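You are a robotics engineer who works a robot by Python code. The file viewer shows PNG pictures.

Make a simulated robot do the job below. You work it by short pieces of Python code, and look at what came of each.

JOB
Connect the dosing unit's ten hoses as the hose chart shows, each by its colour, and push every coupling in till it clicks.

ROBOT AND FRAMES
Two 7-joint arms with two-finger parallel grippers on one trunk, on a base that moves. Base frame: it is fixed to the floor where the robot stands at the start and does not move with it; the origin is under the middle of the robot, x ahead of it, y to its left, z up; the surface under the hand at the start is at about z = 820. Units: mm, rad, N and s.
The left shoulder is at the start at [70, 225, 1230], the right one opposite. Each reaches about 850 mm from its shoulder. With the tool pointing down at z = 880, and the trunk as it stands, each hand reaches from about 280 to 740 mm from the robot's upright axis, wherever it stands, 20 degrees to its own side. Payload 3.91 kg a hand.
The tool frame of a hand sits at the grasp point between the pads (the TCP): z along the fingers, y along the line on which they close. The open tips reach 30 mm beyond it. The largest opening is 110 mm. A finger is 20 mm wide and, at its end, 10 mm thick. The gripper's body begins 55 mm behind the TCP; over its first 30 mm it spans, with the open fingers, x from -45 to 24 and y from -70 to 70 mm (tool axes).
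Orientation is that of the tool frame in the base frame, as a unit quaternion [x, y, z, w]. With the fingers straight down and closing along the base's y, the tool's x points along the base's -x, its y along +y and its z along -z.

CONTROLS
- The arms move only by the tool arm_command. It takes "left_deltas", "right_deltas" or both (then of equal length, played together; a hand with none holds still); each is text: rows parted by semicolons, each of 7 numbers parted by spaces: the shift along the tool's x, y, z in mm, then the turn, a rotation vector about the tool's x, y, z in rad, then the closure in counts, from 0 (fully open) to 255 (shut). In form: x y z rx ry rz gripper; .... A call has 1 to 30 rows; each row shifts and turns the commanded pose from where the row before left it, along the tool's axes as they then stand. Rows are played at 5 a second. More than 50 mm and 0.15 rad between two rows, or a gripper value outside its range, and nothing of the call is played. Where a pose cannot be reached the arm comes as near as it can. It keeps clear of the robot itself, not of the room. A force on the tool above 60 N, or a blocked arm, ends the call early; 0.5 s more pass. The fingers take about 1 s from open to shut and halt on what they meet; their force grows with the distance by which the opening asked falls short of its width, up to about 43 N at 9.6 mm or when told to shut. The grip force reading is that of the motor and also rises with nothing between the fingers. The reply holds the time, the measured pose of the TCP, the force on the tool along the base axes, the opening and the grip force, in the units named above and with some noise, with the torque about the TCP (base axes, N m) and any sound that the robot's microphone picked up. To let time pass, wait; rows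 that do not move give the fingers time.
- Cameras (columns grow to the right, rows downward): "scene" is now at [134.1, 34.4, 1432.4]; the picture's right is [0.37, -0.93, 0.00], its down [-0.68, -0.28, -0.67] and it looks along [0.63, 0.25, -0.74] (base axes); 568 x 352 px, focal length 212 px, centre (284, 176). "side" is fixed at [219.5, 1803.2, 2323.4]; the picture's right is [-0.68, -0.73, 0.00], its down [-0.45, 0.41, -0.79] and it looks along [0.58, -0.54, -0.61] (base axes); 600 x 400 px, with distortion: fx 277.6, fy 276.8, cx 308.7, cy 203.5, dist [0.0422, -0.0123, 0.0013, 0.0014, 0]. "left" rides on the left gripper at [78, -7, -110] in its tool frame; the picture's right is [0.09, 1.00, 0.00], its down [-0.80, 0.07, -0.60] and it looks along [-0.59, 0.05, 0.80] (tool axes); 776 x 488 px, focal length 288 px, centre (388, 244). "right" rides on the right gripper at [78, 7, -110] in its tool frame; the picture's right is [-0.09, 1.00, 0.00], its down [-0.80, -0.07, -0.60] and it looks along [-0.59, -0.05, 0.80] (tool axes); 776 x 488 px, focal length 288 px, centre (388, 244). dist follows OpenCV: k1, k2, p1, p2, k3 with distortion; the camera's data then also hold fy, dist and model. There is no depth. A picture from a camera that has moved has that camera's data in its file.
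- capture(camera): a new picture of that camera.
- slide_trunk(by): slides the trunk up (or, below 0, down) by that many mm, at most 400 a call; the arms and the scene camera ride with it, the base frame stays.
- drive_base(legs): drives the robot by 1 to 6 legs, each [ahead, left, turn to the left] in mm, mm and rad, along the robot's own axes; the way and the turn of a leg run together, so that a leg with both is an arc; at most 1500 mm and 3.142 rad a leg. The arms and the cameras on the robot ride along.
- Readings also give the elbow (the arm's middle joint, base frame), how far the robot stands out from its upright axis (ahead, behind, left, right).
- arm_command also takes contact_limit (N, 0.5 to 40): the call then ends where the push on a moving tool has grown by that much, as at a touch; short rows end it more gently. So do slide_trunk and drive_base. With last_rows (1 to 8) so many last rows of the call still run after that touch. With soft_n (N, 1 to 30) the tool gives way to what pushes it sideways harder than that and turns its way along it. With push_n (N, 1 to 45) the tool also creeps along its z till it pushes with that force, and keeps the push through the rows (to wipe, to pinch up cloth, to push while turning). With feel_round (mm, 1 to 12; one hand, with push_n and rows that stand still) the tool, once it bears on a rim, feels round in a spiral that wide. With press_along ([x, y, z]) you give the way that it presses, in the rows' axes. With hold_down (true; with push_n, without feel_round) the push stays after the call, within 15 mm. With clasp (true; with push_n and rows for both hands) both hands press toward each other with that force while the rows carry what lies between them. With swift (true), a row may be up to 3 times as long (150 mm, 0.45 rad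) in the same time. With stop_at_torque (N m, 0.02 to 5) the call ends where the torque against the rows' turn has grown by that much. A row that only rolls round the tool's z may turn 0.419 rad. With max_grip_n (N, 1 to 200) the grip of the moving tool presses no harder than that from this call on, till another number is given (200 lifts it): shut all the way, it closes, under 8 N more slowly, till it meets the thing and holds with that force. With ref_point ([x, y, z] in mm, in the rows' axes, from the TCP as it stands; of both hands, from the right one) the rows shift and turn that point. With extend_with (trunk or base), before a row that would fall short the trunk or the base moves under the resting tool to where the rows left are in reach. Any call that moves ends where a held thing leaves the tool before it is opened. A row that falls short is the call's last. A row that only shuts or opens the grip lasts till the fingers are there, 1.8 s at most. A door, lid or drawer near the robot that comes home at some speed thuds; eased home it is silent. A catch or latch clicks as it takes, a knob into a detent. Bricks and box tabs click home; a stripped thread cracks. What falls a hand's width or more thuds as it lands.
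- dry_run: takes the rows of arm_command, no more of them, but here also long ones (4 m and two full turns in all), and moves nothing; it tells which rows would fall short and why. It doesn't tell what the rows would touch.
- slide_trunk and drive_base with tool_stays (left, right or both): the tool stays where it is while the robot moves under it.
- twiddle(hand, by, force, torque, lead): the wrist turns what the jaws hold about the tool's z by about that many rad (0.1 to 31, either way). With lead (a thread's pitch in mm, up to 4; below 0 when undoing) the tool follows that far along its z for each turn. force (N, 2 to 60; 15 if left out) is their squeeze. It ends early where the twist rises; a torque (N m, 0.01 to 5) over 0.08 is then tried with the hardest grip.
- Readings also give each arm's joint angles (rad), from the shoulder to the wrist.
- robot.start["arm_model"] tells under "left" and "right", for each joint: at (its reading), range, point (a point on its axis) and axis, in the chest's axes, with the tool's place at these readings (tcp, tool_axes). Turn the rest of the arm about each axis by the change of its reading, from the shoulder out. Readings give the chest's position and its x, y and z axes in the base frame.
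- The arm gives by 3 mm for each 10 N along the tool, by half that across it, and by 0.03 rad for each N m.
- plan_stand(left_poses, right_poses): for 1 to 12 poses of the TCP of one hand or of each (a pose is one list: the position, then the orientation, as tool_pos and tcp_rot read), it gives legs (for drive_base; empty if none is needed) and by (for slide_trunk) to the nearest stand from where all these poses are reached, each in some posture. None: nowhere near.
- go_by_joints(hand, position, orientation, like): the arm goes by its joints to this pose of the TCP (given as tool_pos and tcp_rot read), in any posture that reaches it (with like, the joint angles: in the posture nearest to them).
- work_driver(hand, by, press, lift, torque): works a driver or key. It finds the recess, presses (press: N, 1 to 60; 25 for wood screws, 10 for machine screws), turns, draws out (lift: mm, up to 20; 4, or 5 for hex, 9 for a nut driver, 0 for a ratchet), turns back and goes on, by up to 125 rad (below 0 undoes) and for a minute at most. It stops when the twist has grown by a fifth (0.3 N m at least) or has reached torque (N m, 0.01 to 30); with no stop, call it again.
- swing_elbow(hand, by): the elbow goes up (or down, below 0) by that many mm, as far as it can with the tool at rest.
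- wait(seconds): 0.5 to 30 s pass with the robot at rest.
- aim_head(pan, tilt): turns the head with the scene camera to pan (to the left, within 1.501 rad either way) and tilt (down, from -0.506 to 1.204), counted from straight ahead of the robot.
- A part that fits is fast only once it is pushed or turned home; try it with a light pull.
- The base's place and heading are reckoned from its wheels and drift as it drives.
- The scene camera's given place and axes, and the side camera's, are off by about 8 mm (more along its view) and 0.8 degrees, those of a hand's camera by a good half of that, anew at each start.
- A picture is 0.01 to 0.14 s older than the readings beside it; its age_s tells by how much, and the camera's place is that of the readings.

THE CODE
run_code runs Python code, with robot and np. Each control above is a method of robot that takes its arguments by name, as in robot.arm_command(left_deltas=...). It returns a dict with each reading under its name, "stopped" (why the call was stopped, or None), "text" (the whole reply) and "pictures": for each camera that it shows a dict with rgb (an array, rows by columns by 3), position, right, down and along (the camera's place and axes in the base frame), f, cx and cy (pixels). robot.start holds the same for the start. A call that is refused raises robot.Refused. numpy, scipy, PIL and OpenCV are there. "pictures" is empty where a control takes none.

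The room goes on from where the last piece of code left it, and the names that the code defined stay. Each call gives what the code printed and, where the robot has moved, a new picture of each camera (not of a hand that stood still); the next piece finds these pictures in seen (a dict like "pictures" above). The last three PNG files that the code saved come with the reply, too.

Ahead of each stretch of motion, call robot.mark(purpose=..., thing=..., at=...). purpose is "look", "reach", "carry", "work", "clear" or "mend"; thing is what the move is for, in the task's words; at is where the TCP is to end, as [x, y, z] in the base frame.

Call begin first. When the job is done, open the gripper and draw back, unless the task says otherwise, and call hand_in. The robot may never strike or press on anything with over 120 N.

Request:
begin()

```text
The code runs in /workdir/runs/start0.
time_s: 0.0
left_tool_pos: [359.1, 365.2, 1192.5]
left_tcp_rot: [0.0, 1.0, -0.001, -0.001]
left_contact_force: [-0.5, 0.4, 0.0]
left_moment: [-0.03, 0.0, 0.02]
left_width: 110.0
left_grip_force: 0.2
left_joint angles: [0.138, 2.433, 0.14, 2.056, -1.328, 0.878, 2.171]
left_elbow: [58.6, 419.4, 1460.2]
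right_tool_pos: [375.8, -11.2, 1299.6]
right_tcp_rot: [0.0, 1.0, -0.001, -0.001]
right_contact_force: [-0.1, -0.1, 0.0]
right_moment: [0.02, 0.06, -0.02]
right_width: 110.0
right_grip_force: 0.0
right_joint angles: [2.8, 0.127, -1.995, 1.58, -1.461, 1.204, 2.806]
right_elbow: [177.5, -244.8, 1511.4]
trunk travel left (down, up): [-725.0, 215.0]
robot x, y, heading: [0.6, -1.9, 0.001]
stands out: [423.0, 265.0, 499.0, 310.0]
chest position: [3.6, 1.7, 1229.8]
chest axes: [[1.0, 0.0, -0.0027], [0.0, 1.0, -0.0015], [0.0027, 0.0015, 1.0]]
head pan, tilt: [0.382, 0.827]
at 0 s; pictures: scene, right, left, side
```

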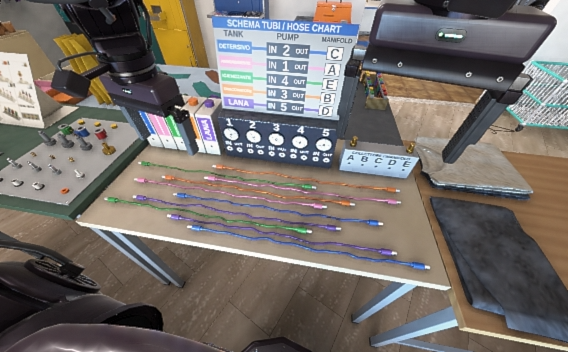

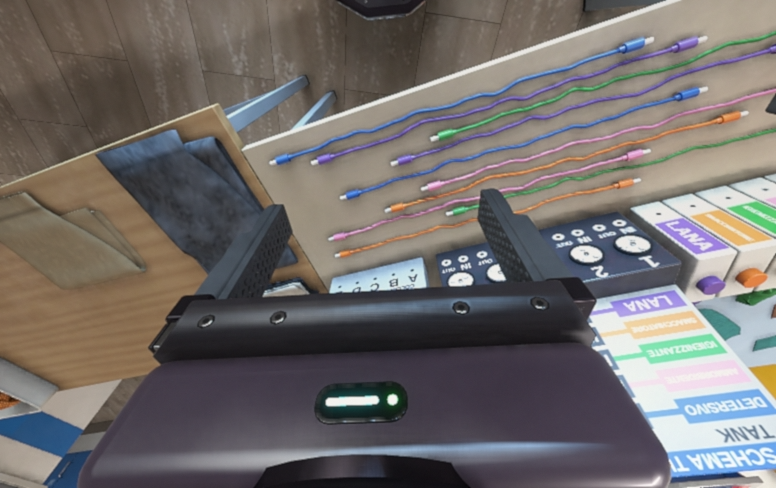

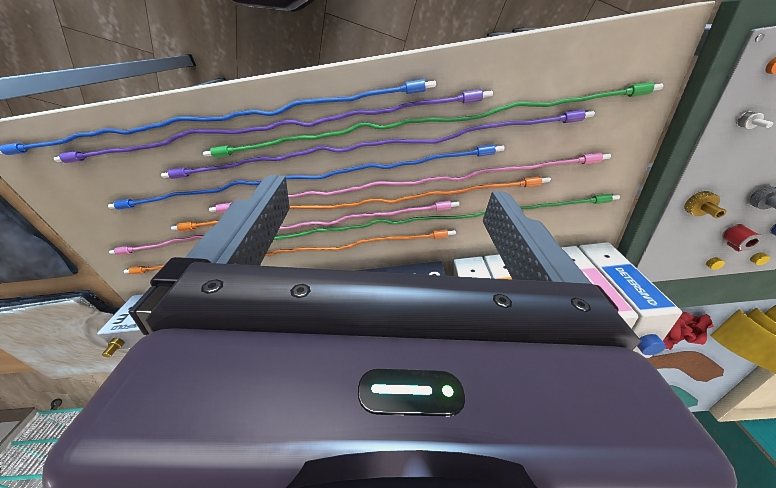

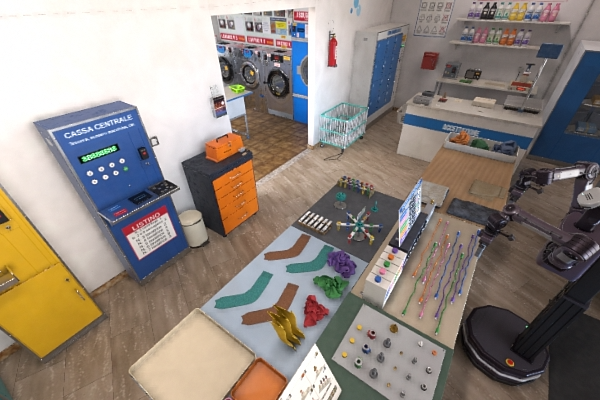

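```python
from PIL import Image
import cv2, json
print(robot.start.keys())
print(robot.start['arm_model'])
P=robot.start['pictures']
for k,v in P.items():
    print(k,{a:(b if a!='rgb' else b.shape) for a,b in v.items()})
def save(img,name,box=None,s=1):
    im=Image.fromarray(np.asarray(img).astype(np.uint8))
    if box: im=im.crop(box)
    im=im.resize((int(im.width*s),int(im.height*s)),Image.LANCZOS)
    im.save(name)
save(P['scene']['rgb'],'a.png',(90,0,450,290),4)
save(P['left']['rgb'],'b.png',(0,0,776,380),2)
save(P['right']['rgb'],'c.png',(200,0,776,488),2.5)
print([m for m in dir(robot) if not m.startswith('_')])
```

```text
dict_keys(['stopped', 'text', 'time_s', 'left_tool_pos', 'left_tcp_rot', 'left_contact_force', 'left_moment', 'left_width', 'left_grip_force', 'left_joint angles', 'left_elbow', 'right_tool_pos', 'right_tcp_rot', 'right_contact_force', 'right_moment', 'right_width', 'right_grip_force', 'right_joint angles', 'right_elbow', 'trunk travel left (down, up)', 'robot x, y, heading', 'stands out', 'chest position', 'chest axes', 'head pan, tilt', 'pictures', 'arm_model'])
{'left': {'at': [0.13788, 2.43264, 0.13893, 2.05652, -1.32889, 0.8779, 2.17206], 'range': [[-1.15192, 2.96706], [-0.40143, 2.56563], [-2.56563, 2.56563], [0.03491, 2.51327], [-1.46608, 1.46608], [-2.00713, 2.00713], [-3.00197, 3.00197]], 'point': [[66.7, 153.1, 0.6], [66.7, 223.1, 0.7], [57.1, 281.6, 68.4], [54.1, 416.0, 231.0], [319.4, 313.5, 203.8], [352.3, 361.1, 156.1], [352.5, 361.2, 101.1]], 'axis': [[0.0, -1.0, -0.0015], [0.9901, -0.0002, 0.1401], [0.1064, -0.6498, -0.7526], [0.2275, 0.7527, -0.6178], [-0.3578, -0.5255, -0.7719], [-0.8248, 0.5655, -0.0026], [-0.0045, -0.0018, 1.0]], 'slides': [False, False, False, False, False, False, False], 'tcp': [353.1, 361.5, -33.9], 'tool_axes':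 [[-1.0, -0.0002, -0.0045], [-0.0002, 1.0, 0.0018], [0.0045, 0.0018, -1.0]]}, 'right': {'at': [2.79916, 0.12723, -1.99439, 1.58022, -1.46154, 1.20393, 2.80666], 'range': [[-1.15192, 2.96706], [-0.40143, 2.56563], [-2.56563, 2.56563], [0.03491, 2.51327], [-1.46608, 1.46608], [-2.00713, 2.00713], [-3.00197, 3.00197]], 'point': [[66.7, -156.9, 0.1], [66.7, -226.9, 0.0], [96.4, -238.4, 84.2], [174.4, -247.3, 280.0], [301.6, 8.4, 288.6], [367.9, -14.6, 261.9], [368.1, -14.5, 206.9]], 'axis': [[0.0, -1.0, -0.0015], [0.9428, 0.0005, -0.3333], [0.3306, -0.1283, 0.935], [-0.8421, 0.4072, 0.3537], [0.3346, -0.1197, 0.9347], [0.3286, 0.9445, 0.0034], [0.0044, 0.002, -1.0]], 'slides': [False, False, False, False, False, False, False], 'tcp': [368.7, -14.2, 71.9], 'tool_axes': [[-1.0, -0.0001, -0.0044], [-0.0001, 1.0, 0.002], [0.0044, 0.002, -1.0]]}}
scene {'position': array([ 134.1,   34.4, 1432.4]), 'right': array([ 3.730e-01, -9.278e-01,  4.000e-04]), 'down': array([-0.6845, -0.2755, -0.6749]), 'along': array([ 0.6263,  0.2515, -0.7379]), 'f': 212.1, 'cx': 284.0, 'cy': 176.0, 'age_s': 0.027, 'rgb': (352, 568, 3)}
right {'position': array([ 297.9,   -5.6, 1409.3]), 'right': array([ 0.0863,  0.9962, -0.    ]), 'down': array([ 0.8014, -0.0695,  0.5941]), 'along': array([ 0.5918, -0.0513, -0.8044]), 'f': 288.3, 'cx': 388.0, 'cy': 244.0, 'age_s': 0.031, 'rgb': (488, 776, 3)}
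left {'position': array([ 282.8,  359.5, 1304. ]), 'right': array([-8.810e-02,  9.961e-01, -4.000e-04]), 'down': array([0.8016, 0.0711, 0.5936]), 'along': array([ 0.5913,  0.052 , -0.8048]), 'f': 288.3, 'cx': 388.0, 'cy': 244.0, 'age_s': 0.034, 'rgb': (488, 776, 3)}
side {'position': array([ 219.5, 1803.2, 2323.4]), 'right': array([-0.6782, -0.7349,  0.    ]), 'down': array([-0.447 ,  0.4125, -0.7937]), 'along': array([ 0.5833, -0.5383, -0.6083]), 'f': 277.6, 'cx': 308.7, 'cy': 203.5, 'fy': 276.8, 'dist': array([ 0.0422, -0.0123,  0.0013,  0.0014,  0.    ]), 'model': 'radial', 'age_s': 0.117, 'rgb': (400, 600, 3)}
['Refused', 'start']
at 0 s; pictures: a.png, b.png, c.png
```

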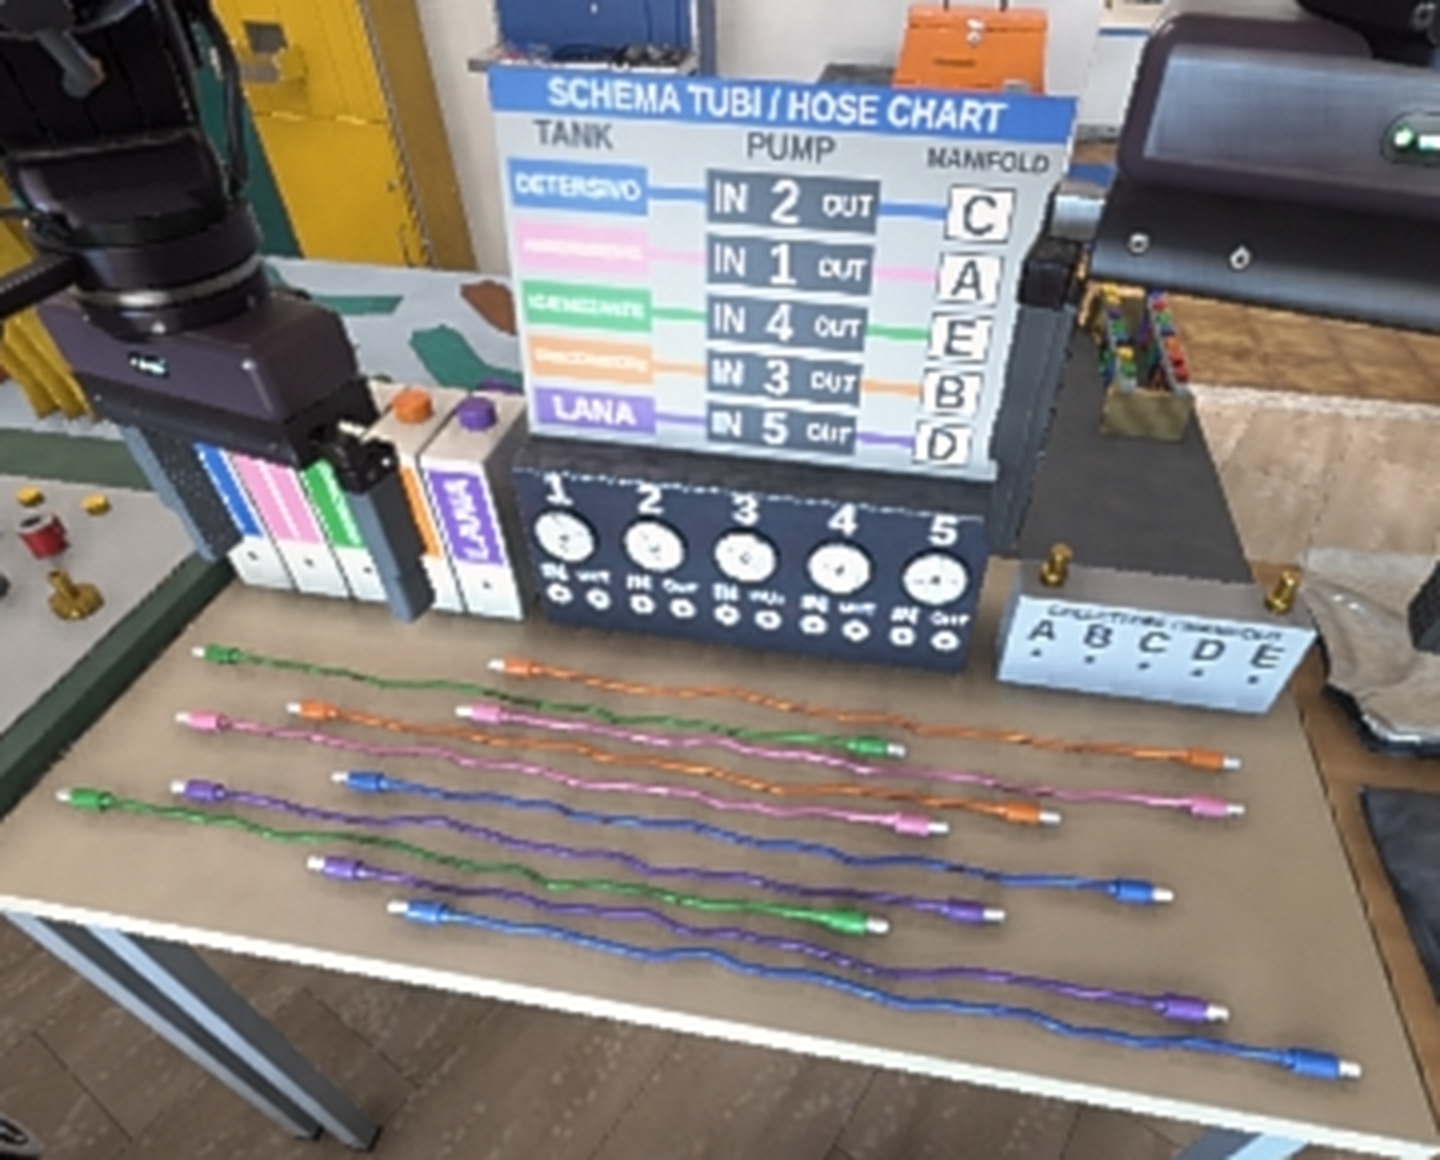

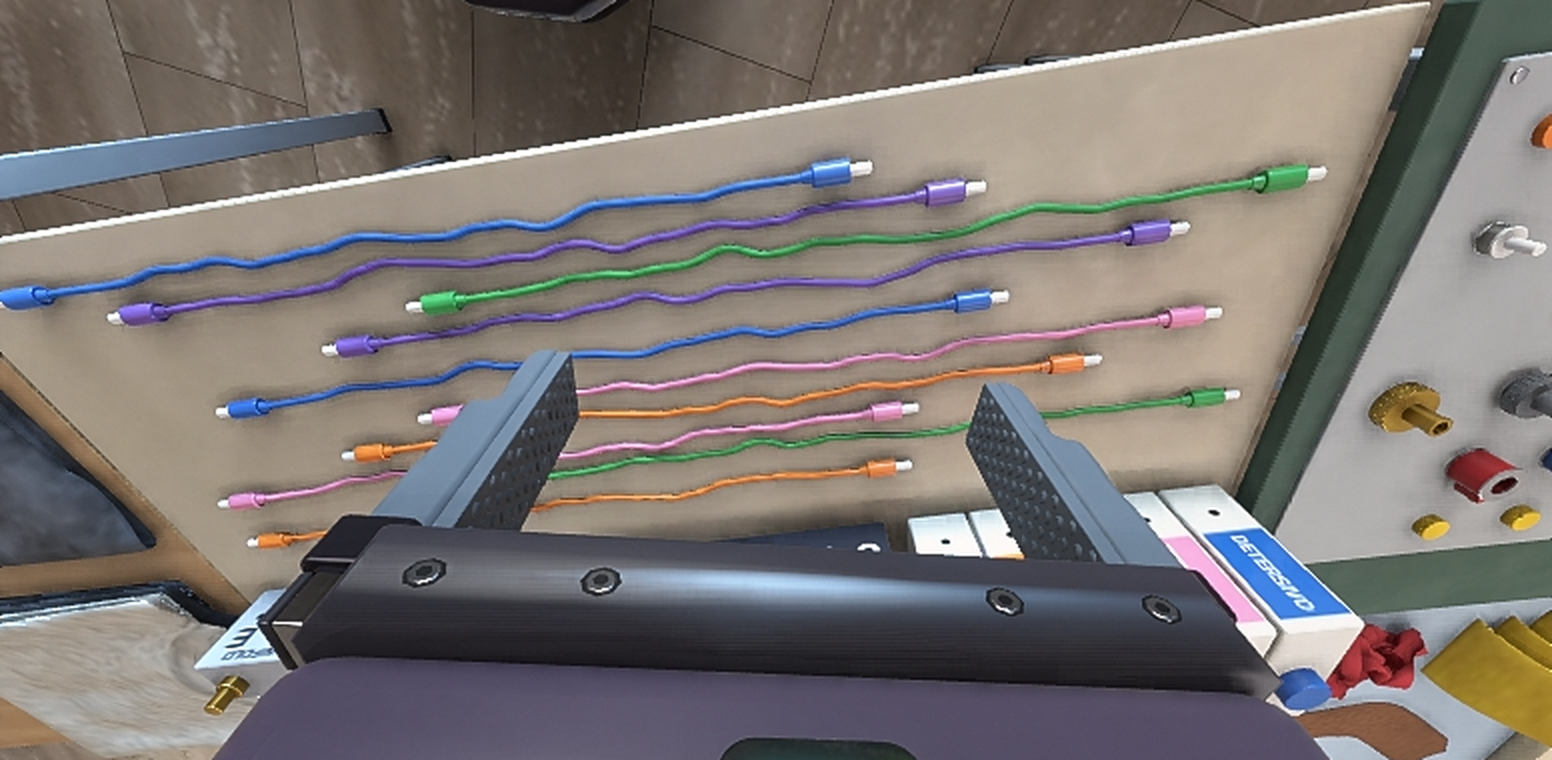

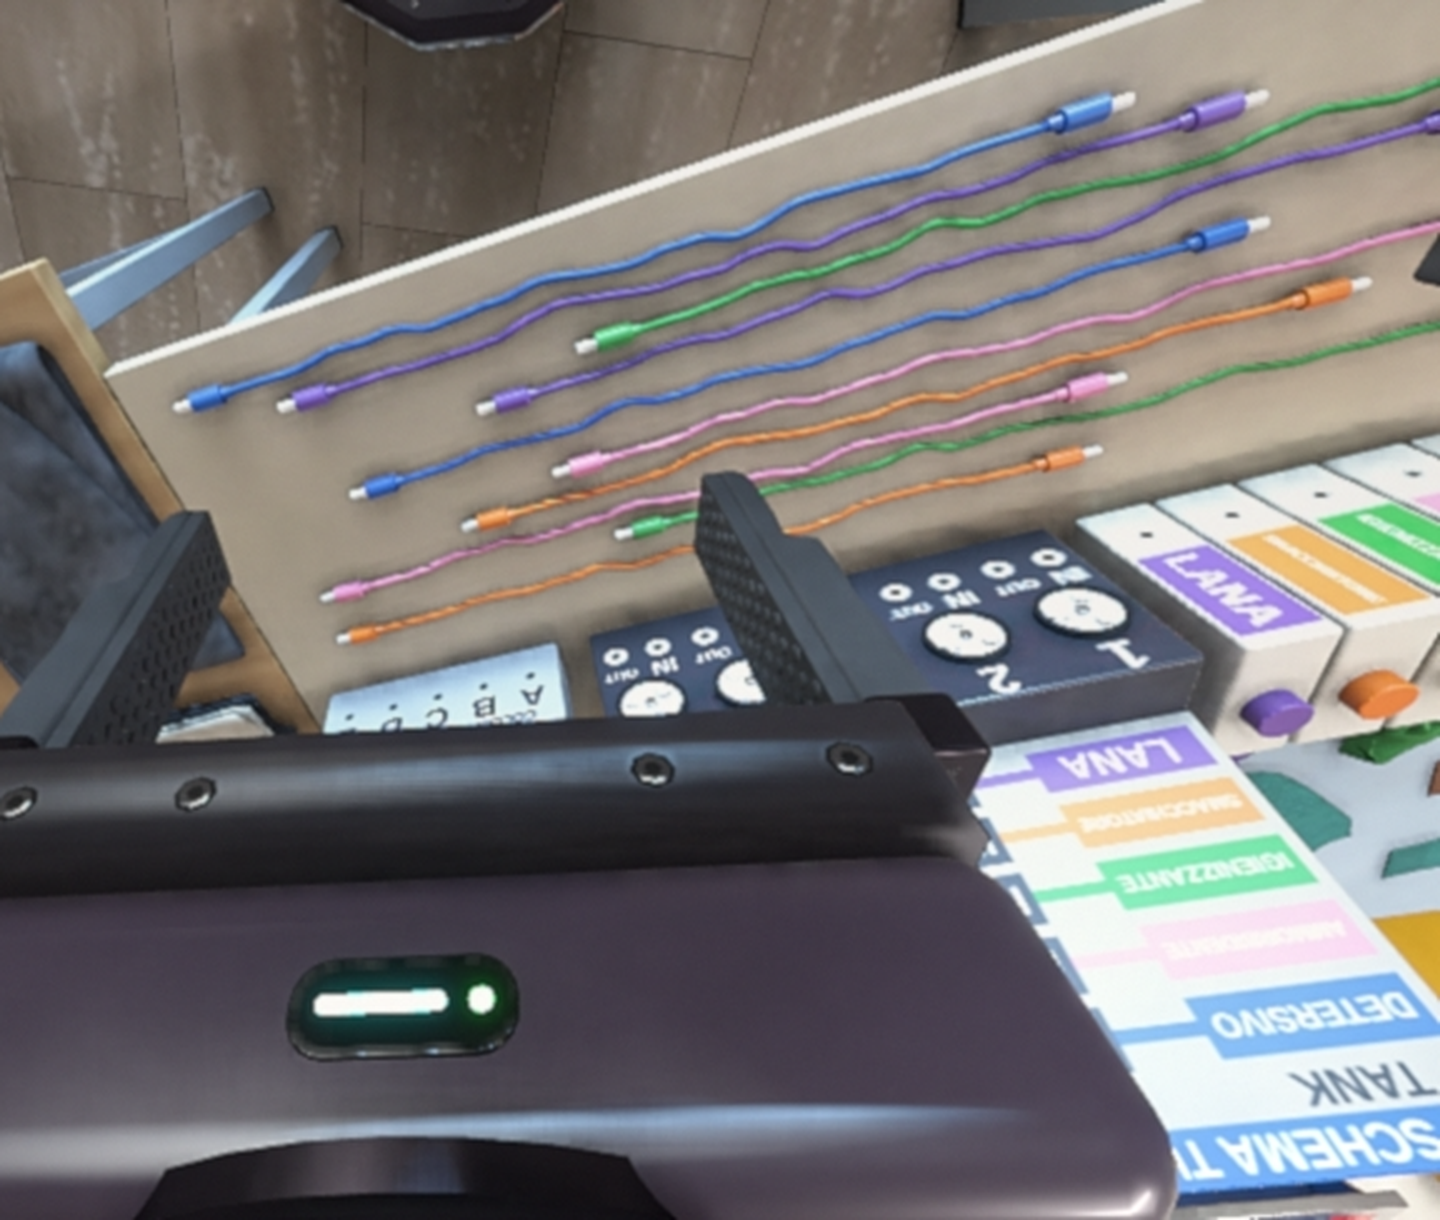

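```python
from scipy.spatial.transform import Rotation as Rot
def ray(p,u,v):
    if 'dist' in p:
        K=np.array([[p['f'],0,p['cx']],[0,p['fy'],p['cy']],[0,0,1]])
        x,y=cv2.undistortPoints(np.array([[[u,v]]],float),K,p['dist'])[0,0]
    else:
        x=(u-p['cx'])/p['f'];y=(v-p['cy'])/p['f']
    d=p['along']+x*p['right']+y*p['down']
    return np.array(p['position'],float),d/np.linalg.norm(d)
def onz(p,u,v,z):
    o,d=ray(p,u,v);return o+d*(z-o[2])/d[2]
def proj(p,X):
    d=np.asarray(X,float)-p['position'];z=d@p['along']
    return np.array([p['cx']+p['f']*(d@p['right'])/z,p['cy']+p['f']*(d@p['down'])/z])
def tri(obs):
    A=np.zeros((3,3));b=np.zeros(3)
    for p,u,v in obs:
        o,d=ray(p,u,v);M=np.eye(3)-np.outer(d,d);A+=M;b+=M@o
    X=np.linalg.solve(A,b)
    return X,[np.round(proj(p,X)-[u,v],1).tolist() for p,u,v in obs]
def cap(cam,n=4):
    ps=[robot.capture(camera=cam)['pictures'][cam] for i in range(n)]
    p=dict(ps[-1]);p['rgb']=np.mean([q['rgb'].astype(float) for q in ps],0).round().astype(np.uint8)
    for k in ['position','right','down','along']: p[k]=np.mean([q[k] for q in ps],0)
    return p
np.set_printoptions(precision=1,suppress=True,linewidth=160)
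r=robot.capture(camera='scene');print(r['text'], r['pictures'].keys())
S0=cap('scene');L0=cap('left');R0=cap('right')
def grid(p,name,box,s,step=10,marks=None):
    from PIL import ImageDraw
    im=Image.fromarray(p['rgb']).crop(box)
    im=im.resize((int(im.width*s),int(im.height*s)),Image.BICUBIC)
    d=ImageDraw.Draw(im)
    if step:
        for u in range((box[0]//step+1)*step,box[2],step):
            x=(u+.5-box[0])*s;d.line([x,0,x,6],fill='red');d.text((x-8,7),str(u),fill='red')
        for v in range((box[1]//step+1)*step,box[3],step):
            y=(v+.5-box[1])*s;d.line([0,y,6,y],fill='red');d.text((8,y-5),str(v),fill='red')
    if marks is not None:
        for u,v in marks:
            x=(u+.5-box[0])*s;y=(v+.5-box[1])*s
            d.line([x-5,y,x+5,y],fill='red');d.line([x,y-5,x,y+5],fill='red')
    im.save(name)
grid(S0,'a.png',(135,90,295,185),9)
grid(S0,'b.png',(270,100,430,195),9)
grid(R0,'c.png',(430,160,776,330),4.5,20)
```

```text
taken dict_keys(['scene'])
at 0 s; pictures: a.png, b.png, c.png
```

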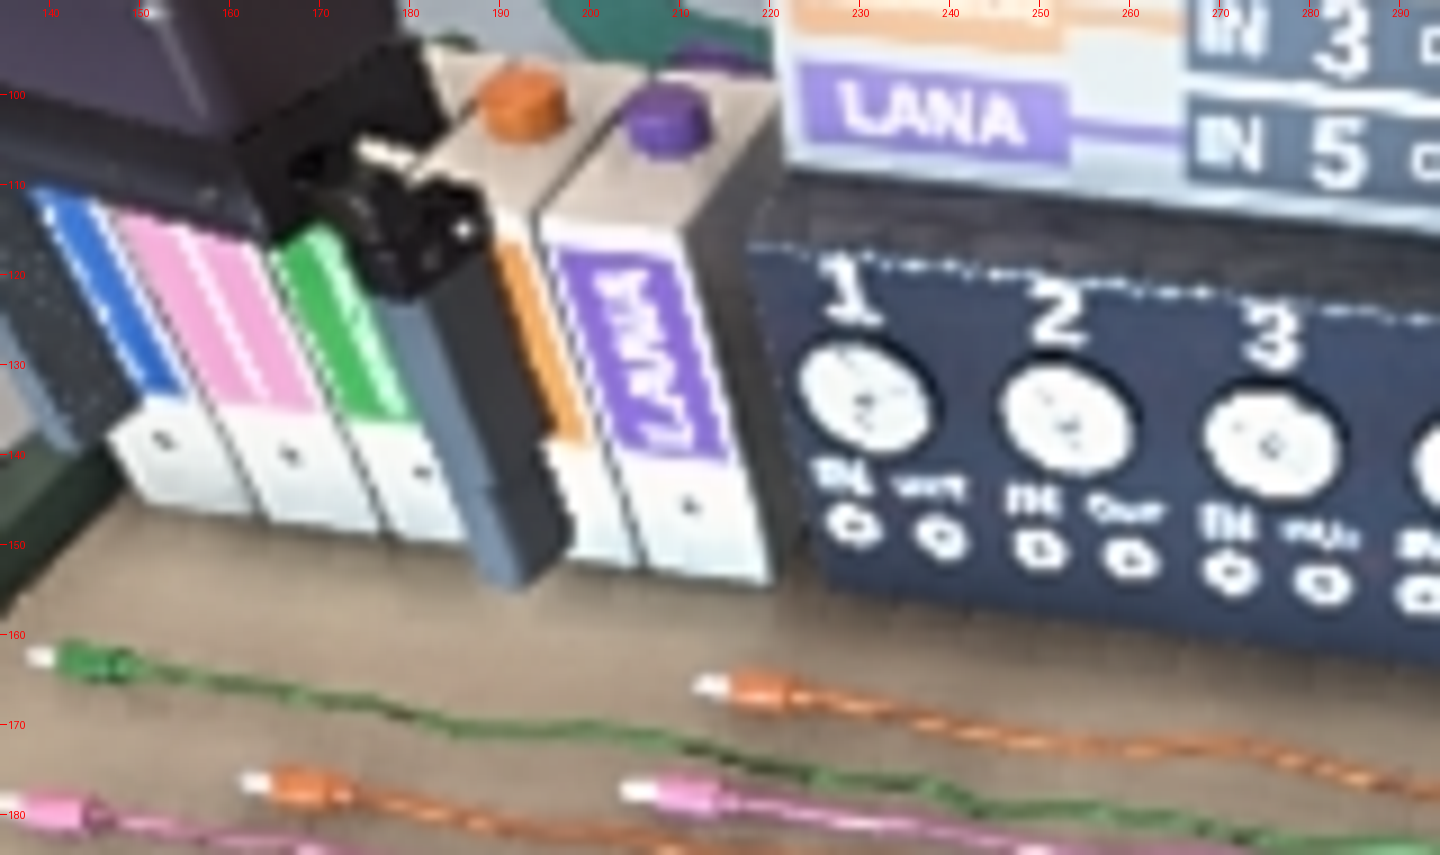

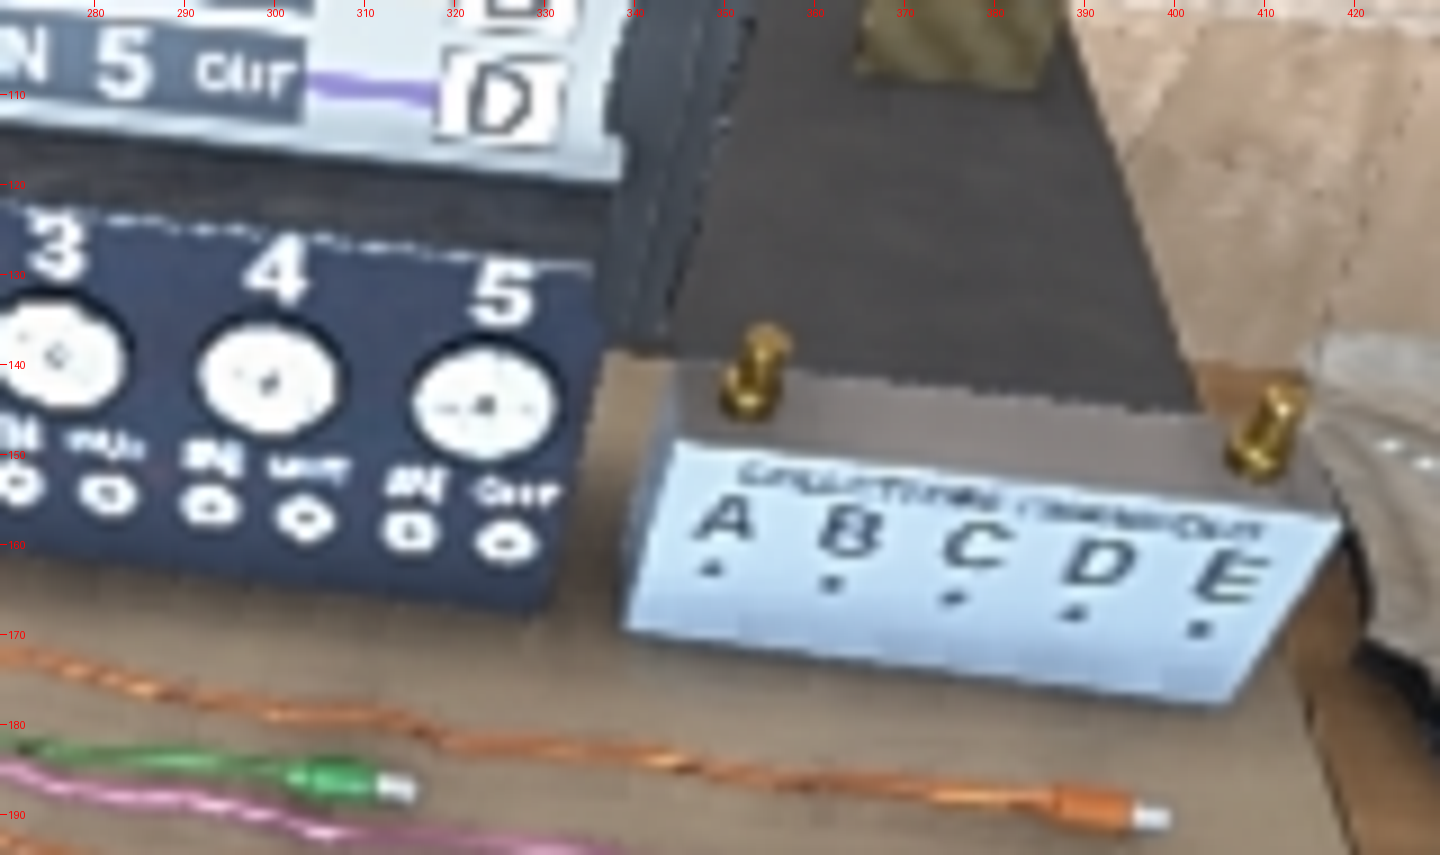

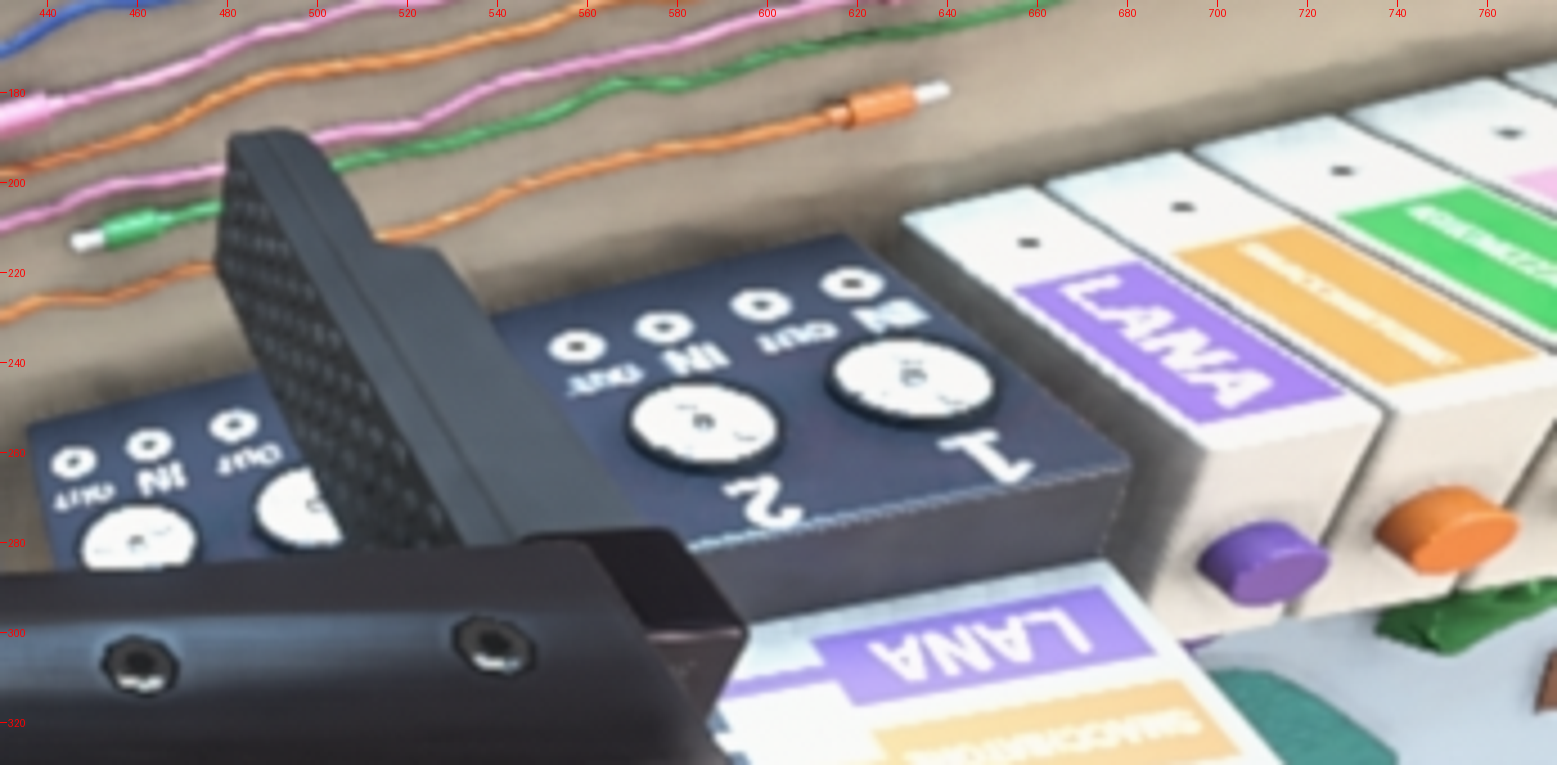

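```python
def darkc(p,u,v,r=2.5,dark=True):
    g=p['rgb'].astype(float).mean(2)
    for it in range(3):
        R=int(np.ceil(r))+1
        ui,vi=int(round(u)),int(round(v))
        uu,vv=np.meshgrid(np.arange(ui-R,ui+R+1),np.arange(vi-R,vi+R+1))
        m=(uu-u)**2+(vv-v)**2<=r*r
        w=g[vv,uu]
        if not dark: w=-w
        hi=np.percentile(w[m],80);lo=w[m].min()
        ww=np.clip(hi-w-0.15*(hi-lo),0,None)*m
        u=(ww*uu).sum()/ww.sum();v=(ww*vv).sum()/ww.sum()
    return u,v
sp={'Tblue':(152.5,138.3),'Tpink':(166.8,140),'Tgreen':(181.5,142),'Tpurple':(211,145.7),'I1':(229.2,147.9),'O1':(239.3,149),'I2':(250,150.6),'O2':(260.2,151.7),'I3':(271,153),'O3':(281.6,154.3),'I4':(292.7,155.6),'O4':(303.3,157),'I5':(315,158.5),'O5':(325.6,160),'A':(348.5,162.6),'B':(361.8,164.3),'C':(375.3,166),'D':(388.8,167.6),'E':(402.6,169.3)}
rp={'Tpink':(764.7,188.8),'Tgreen':(727.5,197.3),'Torange':(692.2,205.3),'Tpurple':(658,213.3),'I1':(618.8,222.4),'O1':(598.6,227),'I2':(577,232),'O2':(557.6,236.2),'O4':(481.3,253.8),'I5':(462.4,258),'O5':(445.6,262),'A':(412,269.5),'B':(393,274),'C':(374.5,278.3),'D':(356.5,282.5),'E':(339,286.3)}
lp={'Tblue':(606.5,255.7),'Tpurple':(472,270.3)}
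sp={k:darkc(S0,*v,1.8) for k,v in sp.items()};rp={k:darkc(R0,*v,2.2) for k,v in rp.items()};lp={k:darkc(L0,*v,2.5) for k,v in lp.items()}
for k in sp:
    obs=[(S0,*sp[k])]
    if k in rp: obs.append((R0,*rp[k]))
    if k in lp: obs.append((L0,*lp[k]))
    if len(obs)>1: print(k,*tri(obs))
grid(L0,'a.png',(380,60,700,290),4.5,20)
grid(L0,'b.png',(0,90,320,290),4.5,20)
grid(R0,'c.png',(240,100,540,300),4.5,20,list(rp.values()))
```

```text
Tblue [559.8 758.9 919.5] [[-0.4, 0.4], [-0.7, 1.1]]
Tpink [665.5 837.  806.4] [[0.9, 1.3], [3.9, 1.3]]
Tgreen [680.1 763.5 806.6] [[0.9, 1.2], [3.5, 1.3]]
Tpurple [674.2 575.9 849.2] [[2.2, 0.9], [3.8, -1.6], [1.4, 1.6]]
I1 [731.2 538.1 803. ] [[0.7, 1.0], [2.4, 1.1]]
O1 [741.2 493.  803.6] [[0.7, 1.0], [2.3, 1.1]]
I2 [754.6 445.5 799.3] [[0.7, 0.9], [2.0, 0.9]]
O2 [762.5 398.1 801.2] [[0.7, 0.9], [1.9, 0.9]]
O4 [798.7 206.5 805.7] [[0.7, 0.8], [1.6, 0.7]]
I5 [816.7 158.7 797.5] [[0.7, 0.6], [1.4, 0.5]]
O5 [827.9 114.  795.6] [[0.8, 0.6], [1.5, 0.5]]
A [842.1  18.1 801.5] [[0.8, 0.5], [1.3, 0.3]]
B [853.9 -36.  801.1] [[0.8, 0.4], [1.2, 0.2]]
C [861.8 -89.3 804.6] [[0.8, 0.3], [1.2, 0.1]]
D [ 873.1 -142.7  804.4] [[0.8, 0.3], [1.1, 0.0]]
E [ 886.3 -196.9  802.6] [[0.8, 0.2], [1.1, -0.0]]
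at 0 s; pictures: a.png, b.png, c.png
```

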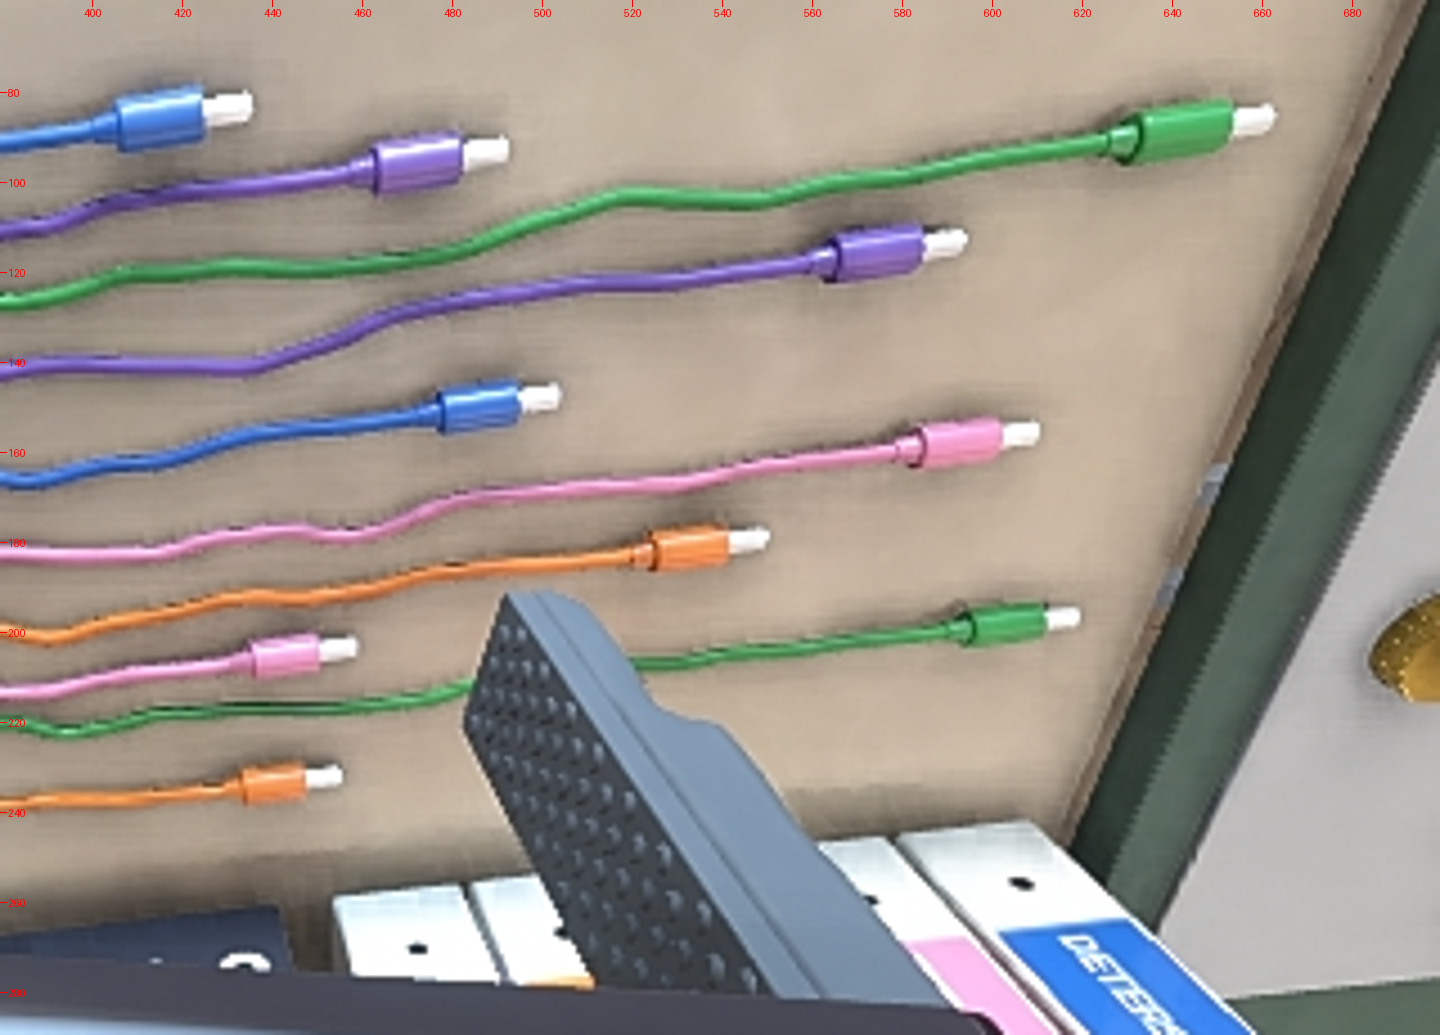

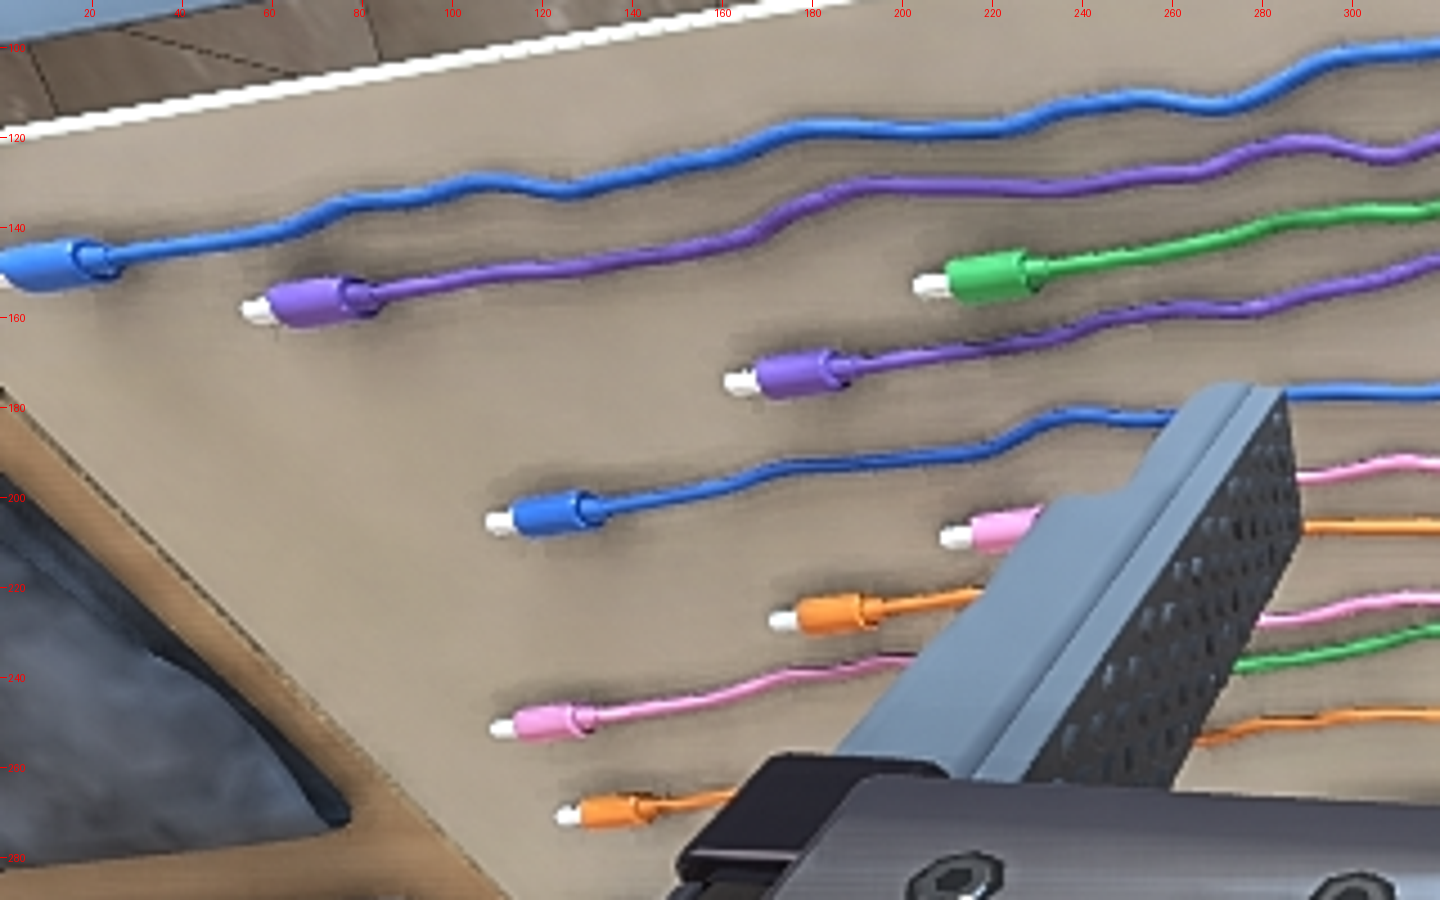

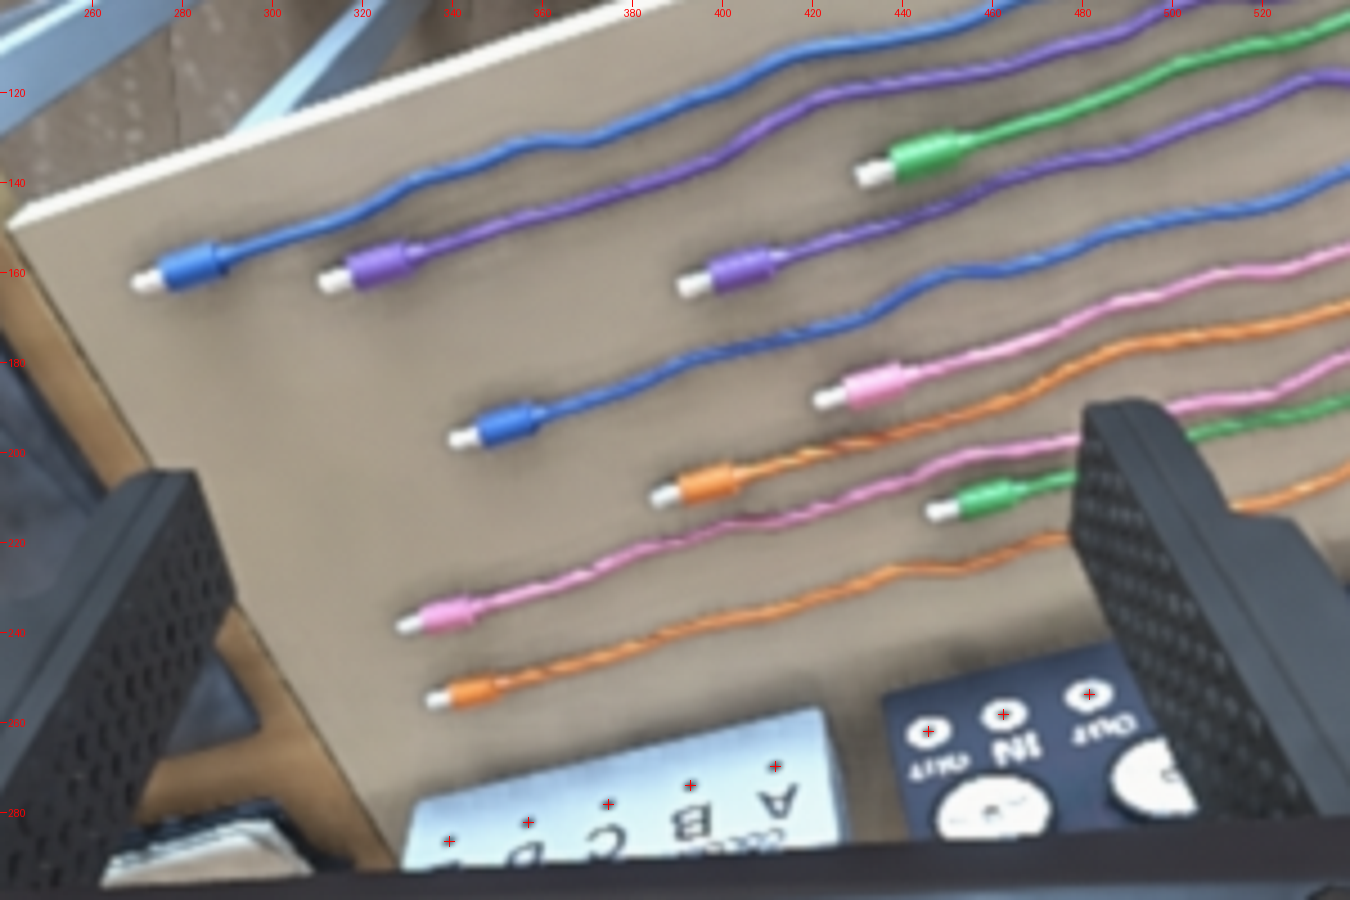

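```python
from scipy.optimize import least_squares
def whitec(p,u,v,r):
    im=p['rgb'].astype(float)
    g=im.min(2)
    for it in range(4):
        R=int(np.ceil(r))+1
        ui,vi=int(round(u)),int(round(v))
        uu,vv=np.meshgrid(np.arange(ui-R,ui+R+1),np.arange(vi-R,vi+R+1))
        m=(uu-u)**2+(vv-v)**2<=r*r
        w=g[vv,uu];hi=w[m].max()
        ww=np.clip((w-(hi-55))/25,0,1)*m
        u=(ww*uu).sum()/ww.sum();v=(ww*vv).sum()/ww.sum()
    return u,v
lt={'L0':(430,83),'L1':(487.5,93),'L2':(658,86),'L3':(589.5,113),'L4':(499.5,147.5),'L5':(606,155.7),'L6':(546,179),'L7':(454.5,203.5),'L8':(615.6,196.4),'L9':(451,232),'R1':(56.5,158),'R2':(206,153),'R3':(164,174),'R4':(110.3,205.3),'R5':(211.5,208.7),'R6':(173,227.3),'R7':(110.7,251),'R9':(125.5,270.7)}
rt={'R0':(272,161.5),'R1':(313.5,161.5),'R2':(433.3,137.7),'R3':(393.5,162.7),'R4':(342.3,196.7),'R5':(423.5,187.7),'R6':(387,209.5),'R7':(330.3,238),'R8':(448.3,212.7),'R9':(336.7,254.5),'L0':(648.8,40),'L1':(702.8,38.8),'L4':(703.6,89.2),'L6':(744,113.6),'L7':(646.8,151.2),'L9':(636.8,180)}
st={'L0':(189.2,226.7),'L1':(169,215.7),'L2':(106.2,199),'L3':(134.7,196.7),'L4':(175,194.5),'L5':(135.7,179.5),'L6':(163.5,177),'L7':(205.7,177.7),'L8':(139.5,162.7),'L9':(214,166.2),'R0':(427.5,267.5),'R1':(394.5,253.2),'R2':(309.5,231.5),'R3':(338.7,228.7),'R4':(380.7,223.7),'R5':(324.7,207),'R6':(352.5,204.5),'R7':(399,202.5),'R8':(314,187.5),'R9':(398,190.7)}
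lt={k:whitec(L0,*v,6) for k,v in lt.items()};rt={k:whitec(R0,*v,5) for k,v in rt.items()};st={k:whitec(S0,v[0]-.4,v[1]-.4,3) for k,v in st.items()}
lp['Tpink']=darkc(L0,573,259.5,2);lp['Tpurple']=darkc(L0,472,270.3,2.5)
OB={'S':{**sp,**st},'L':{**lp,**lt},'R':{**rp,**rt}};CAM={'S':S0,'L':L0,'R':R0}
del OB['L']['Tpink']
def adj(p,d):
    q=dict(p);R=Rot.from_rotvec(d[3:6]).as_matrix()
    q['position']=p['position']+d[:3]
    for k in ['right','down','along']: q[k]=R@p[k]
    return q
names=[k for k in set(sum([list(v) for v in OB.values()],[])) if sum(k in v for v in OB.values())>1]
names.sort()
X0=np.array([tri([(CAM[c],*OB[c][k]) for c in OB if k in OB[c]])[0] for k in names])
def res(x):
    r=[];X=x[19:].reshape(-1,3)
    for i,c in enumerate('SLR'):
        d=x[6*i:6*i+6];q=adj(CAM[c],d)
        r+=list(d[:3]/(6 if c=='S' else 3))+list(d[3:]/(0.01 if c=='S' else 0.006))
        for j,k in enumerate(names):
            if k in OB[c]: r+=list((proj(q,X[j])-OB[c][k])/0.4)
    for j,k in enumerate(names):
        if k[0] in 'LR': r.append((X[j,2]-x[18])/1.)
    r.append((x[18]-828)/5)
    return np.array(r)
s=least_squares(res,np.r_[np.zeros(18),828,X0.ravel()],loss='soft_l1')
print(s.cost,s.x[18]);
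for i in range(3): print(s.x[6*i:6*i+3],np.degrees(s.x[6*i+3:6*i+6]))
PT=dict(zip(names,s.x[19:].reshape(-1,3)))
for k in names: print(k,PT[k])
Sa,La,Ra=[adj(CAM[c],s.x[6*i:6*i+6]) for i,c in enumerate('SLR')]
for i in range(10): print(i,np.linalg.norm(PT['L%d'%i]-PT['R%d'%i]))
```

```text
13.1744823805961 823.3013440652851
[ 8.1 -4.3 -3.8] [-0.5 -0.2  0.5]
[ 1.7 -1.7 -0.3] [ 0.6  0.1 -0.3]
[-6.   3.8  3.5] [-0.1 -0.1  0.3]
A [792.6  18.3 853.8]
B [804.6 -31.3 852.9]
C [813.  -80.4 855.6]
D [ 824.6 -129.6  854.8]
E [ 837.5 -179.6  853.1]
I1 [684.1 490.9 857.3]
I2 [705.6 406.6 854.9]
I5 [765.9 146.6 852.3]
L0 [339.9 430.1 823.2]
L1 [345.6 517.8 823.3]
L2 [315.7 769.  823.3]
L3 [360.5 685.4 823.3]
L4 [424.2 561.2 823.7]
L5 [423.4 747.9 823.2]
L6 [472.7 662.  823.3]
L7 [533.2 508.9 823.2]
L8 [496.  807.1 823.3]
L9 [597.6 517.4 823.3]
O1 [693.6 450.  857.8]
O2 [713.2 363.6 856.6]
O4 [748.8 189.9 859.7]
O5 [777.3 105.8 849.6]
R0 [ 492.9 -263.7  823.3]
R1 [ 499.6 -175.8  823.6]
R2 [470.7  74.1 823.1]
R3 [515.2  -8.5 823.3]
R4 [ 585.9 -130.5  822.9]
R5 [577.7  55.9 823.4]
R6 [627.  -31.4 823.1]
R7 [ 697.  -179.7  823.7]
R8 [647.8 112.2 823.3]
R9 [ 752.2 -175.1  823.2]
Tblue [612.5 834.9 852.3]
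Tgreen [637.5 697.6 857.7]
Tpink [624.1 765.3 856.6]
Tpurple [667.5 570.2 856.4]
0 710.5396937978844
1 710.4817903786048
2 711.9346608876144
3 710.9591097410771
4 710.3500621379995
5 709.0398555060955
6 710.3570819893874
7 707.7505904237104
8 711.2948927458365
9 709.5489237376441
at 0 s; pictures: none, as the robot has not moved
```

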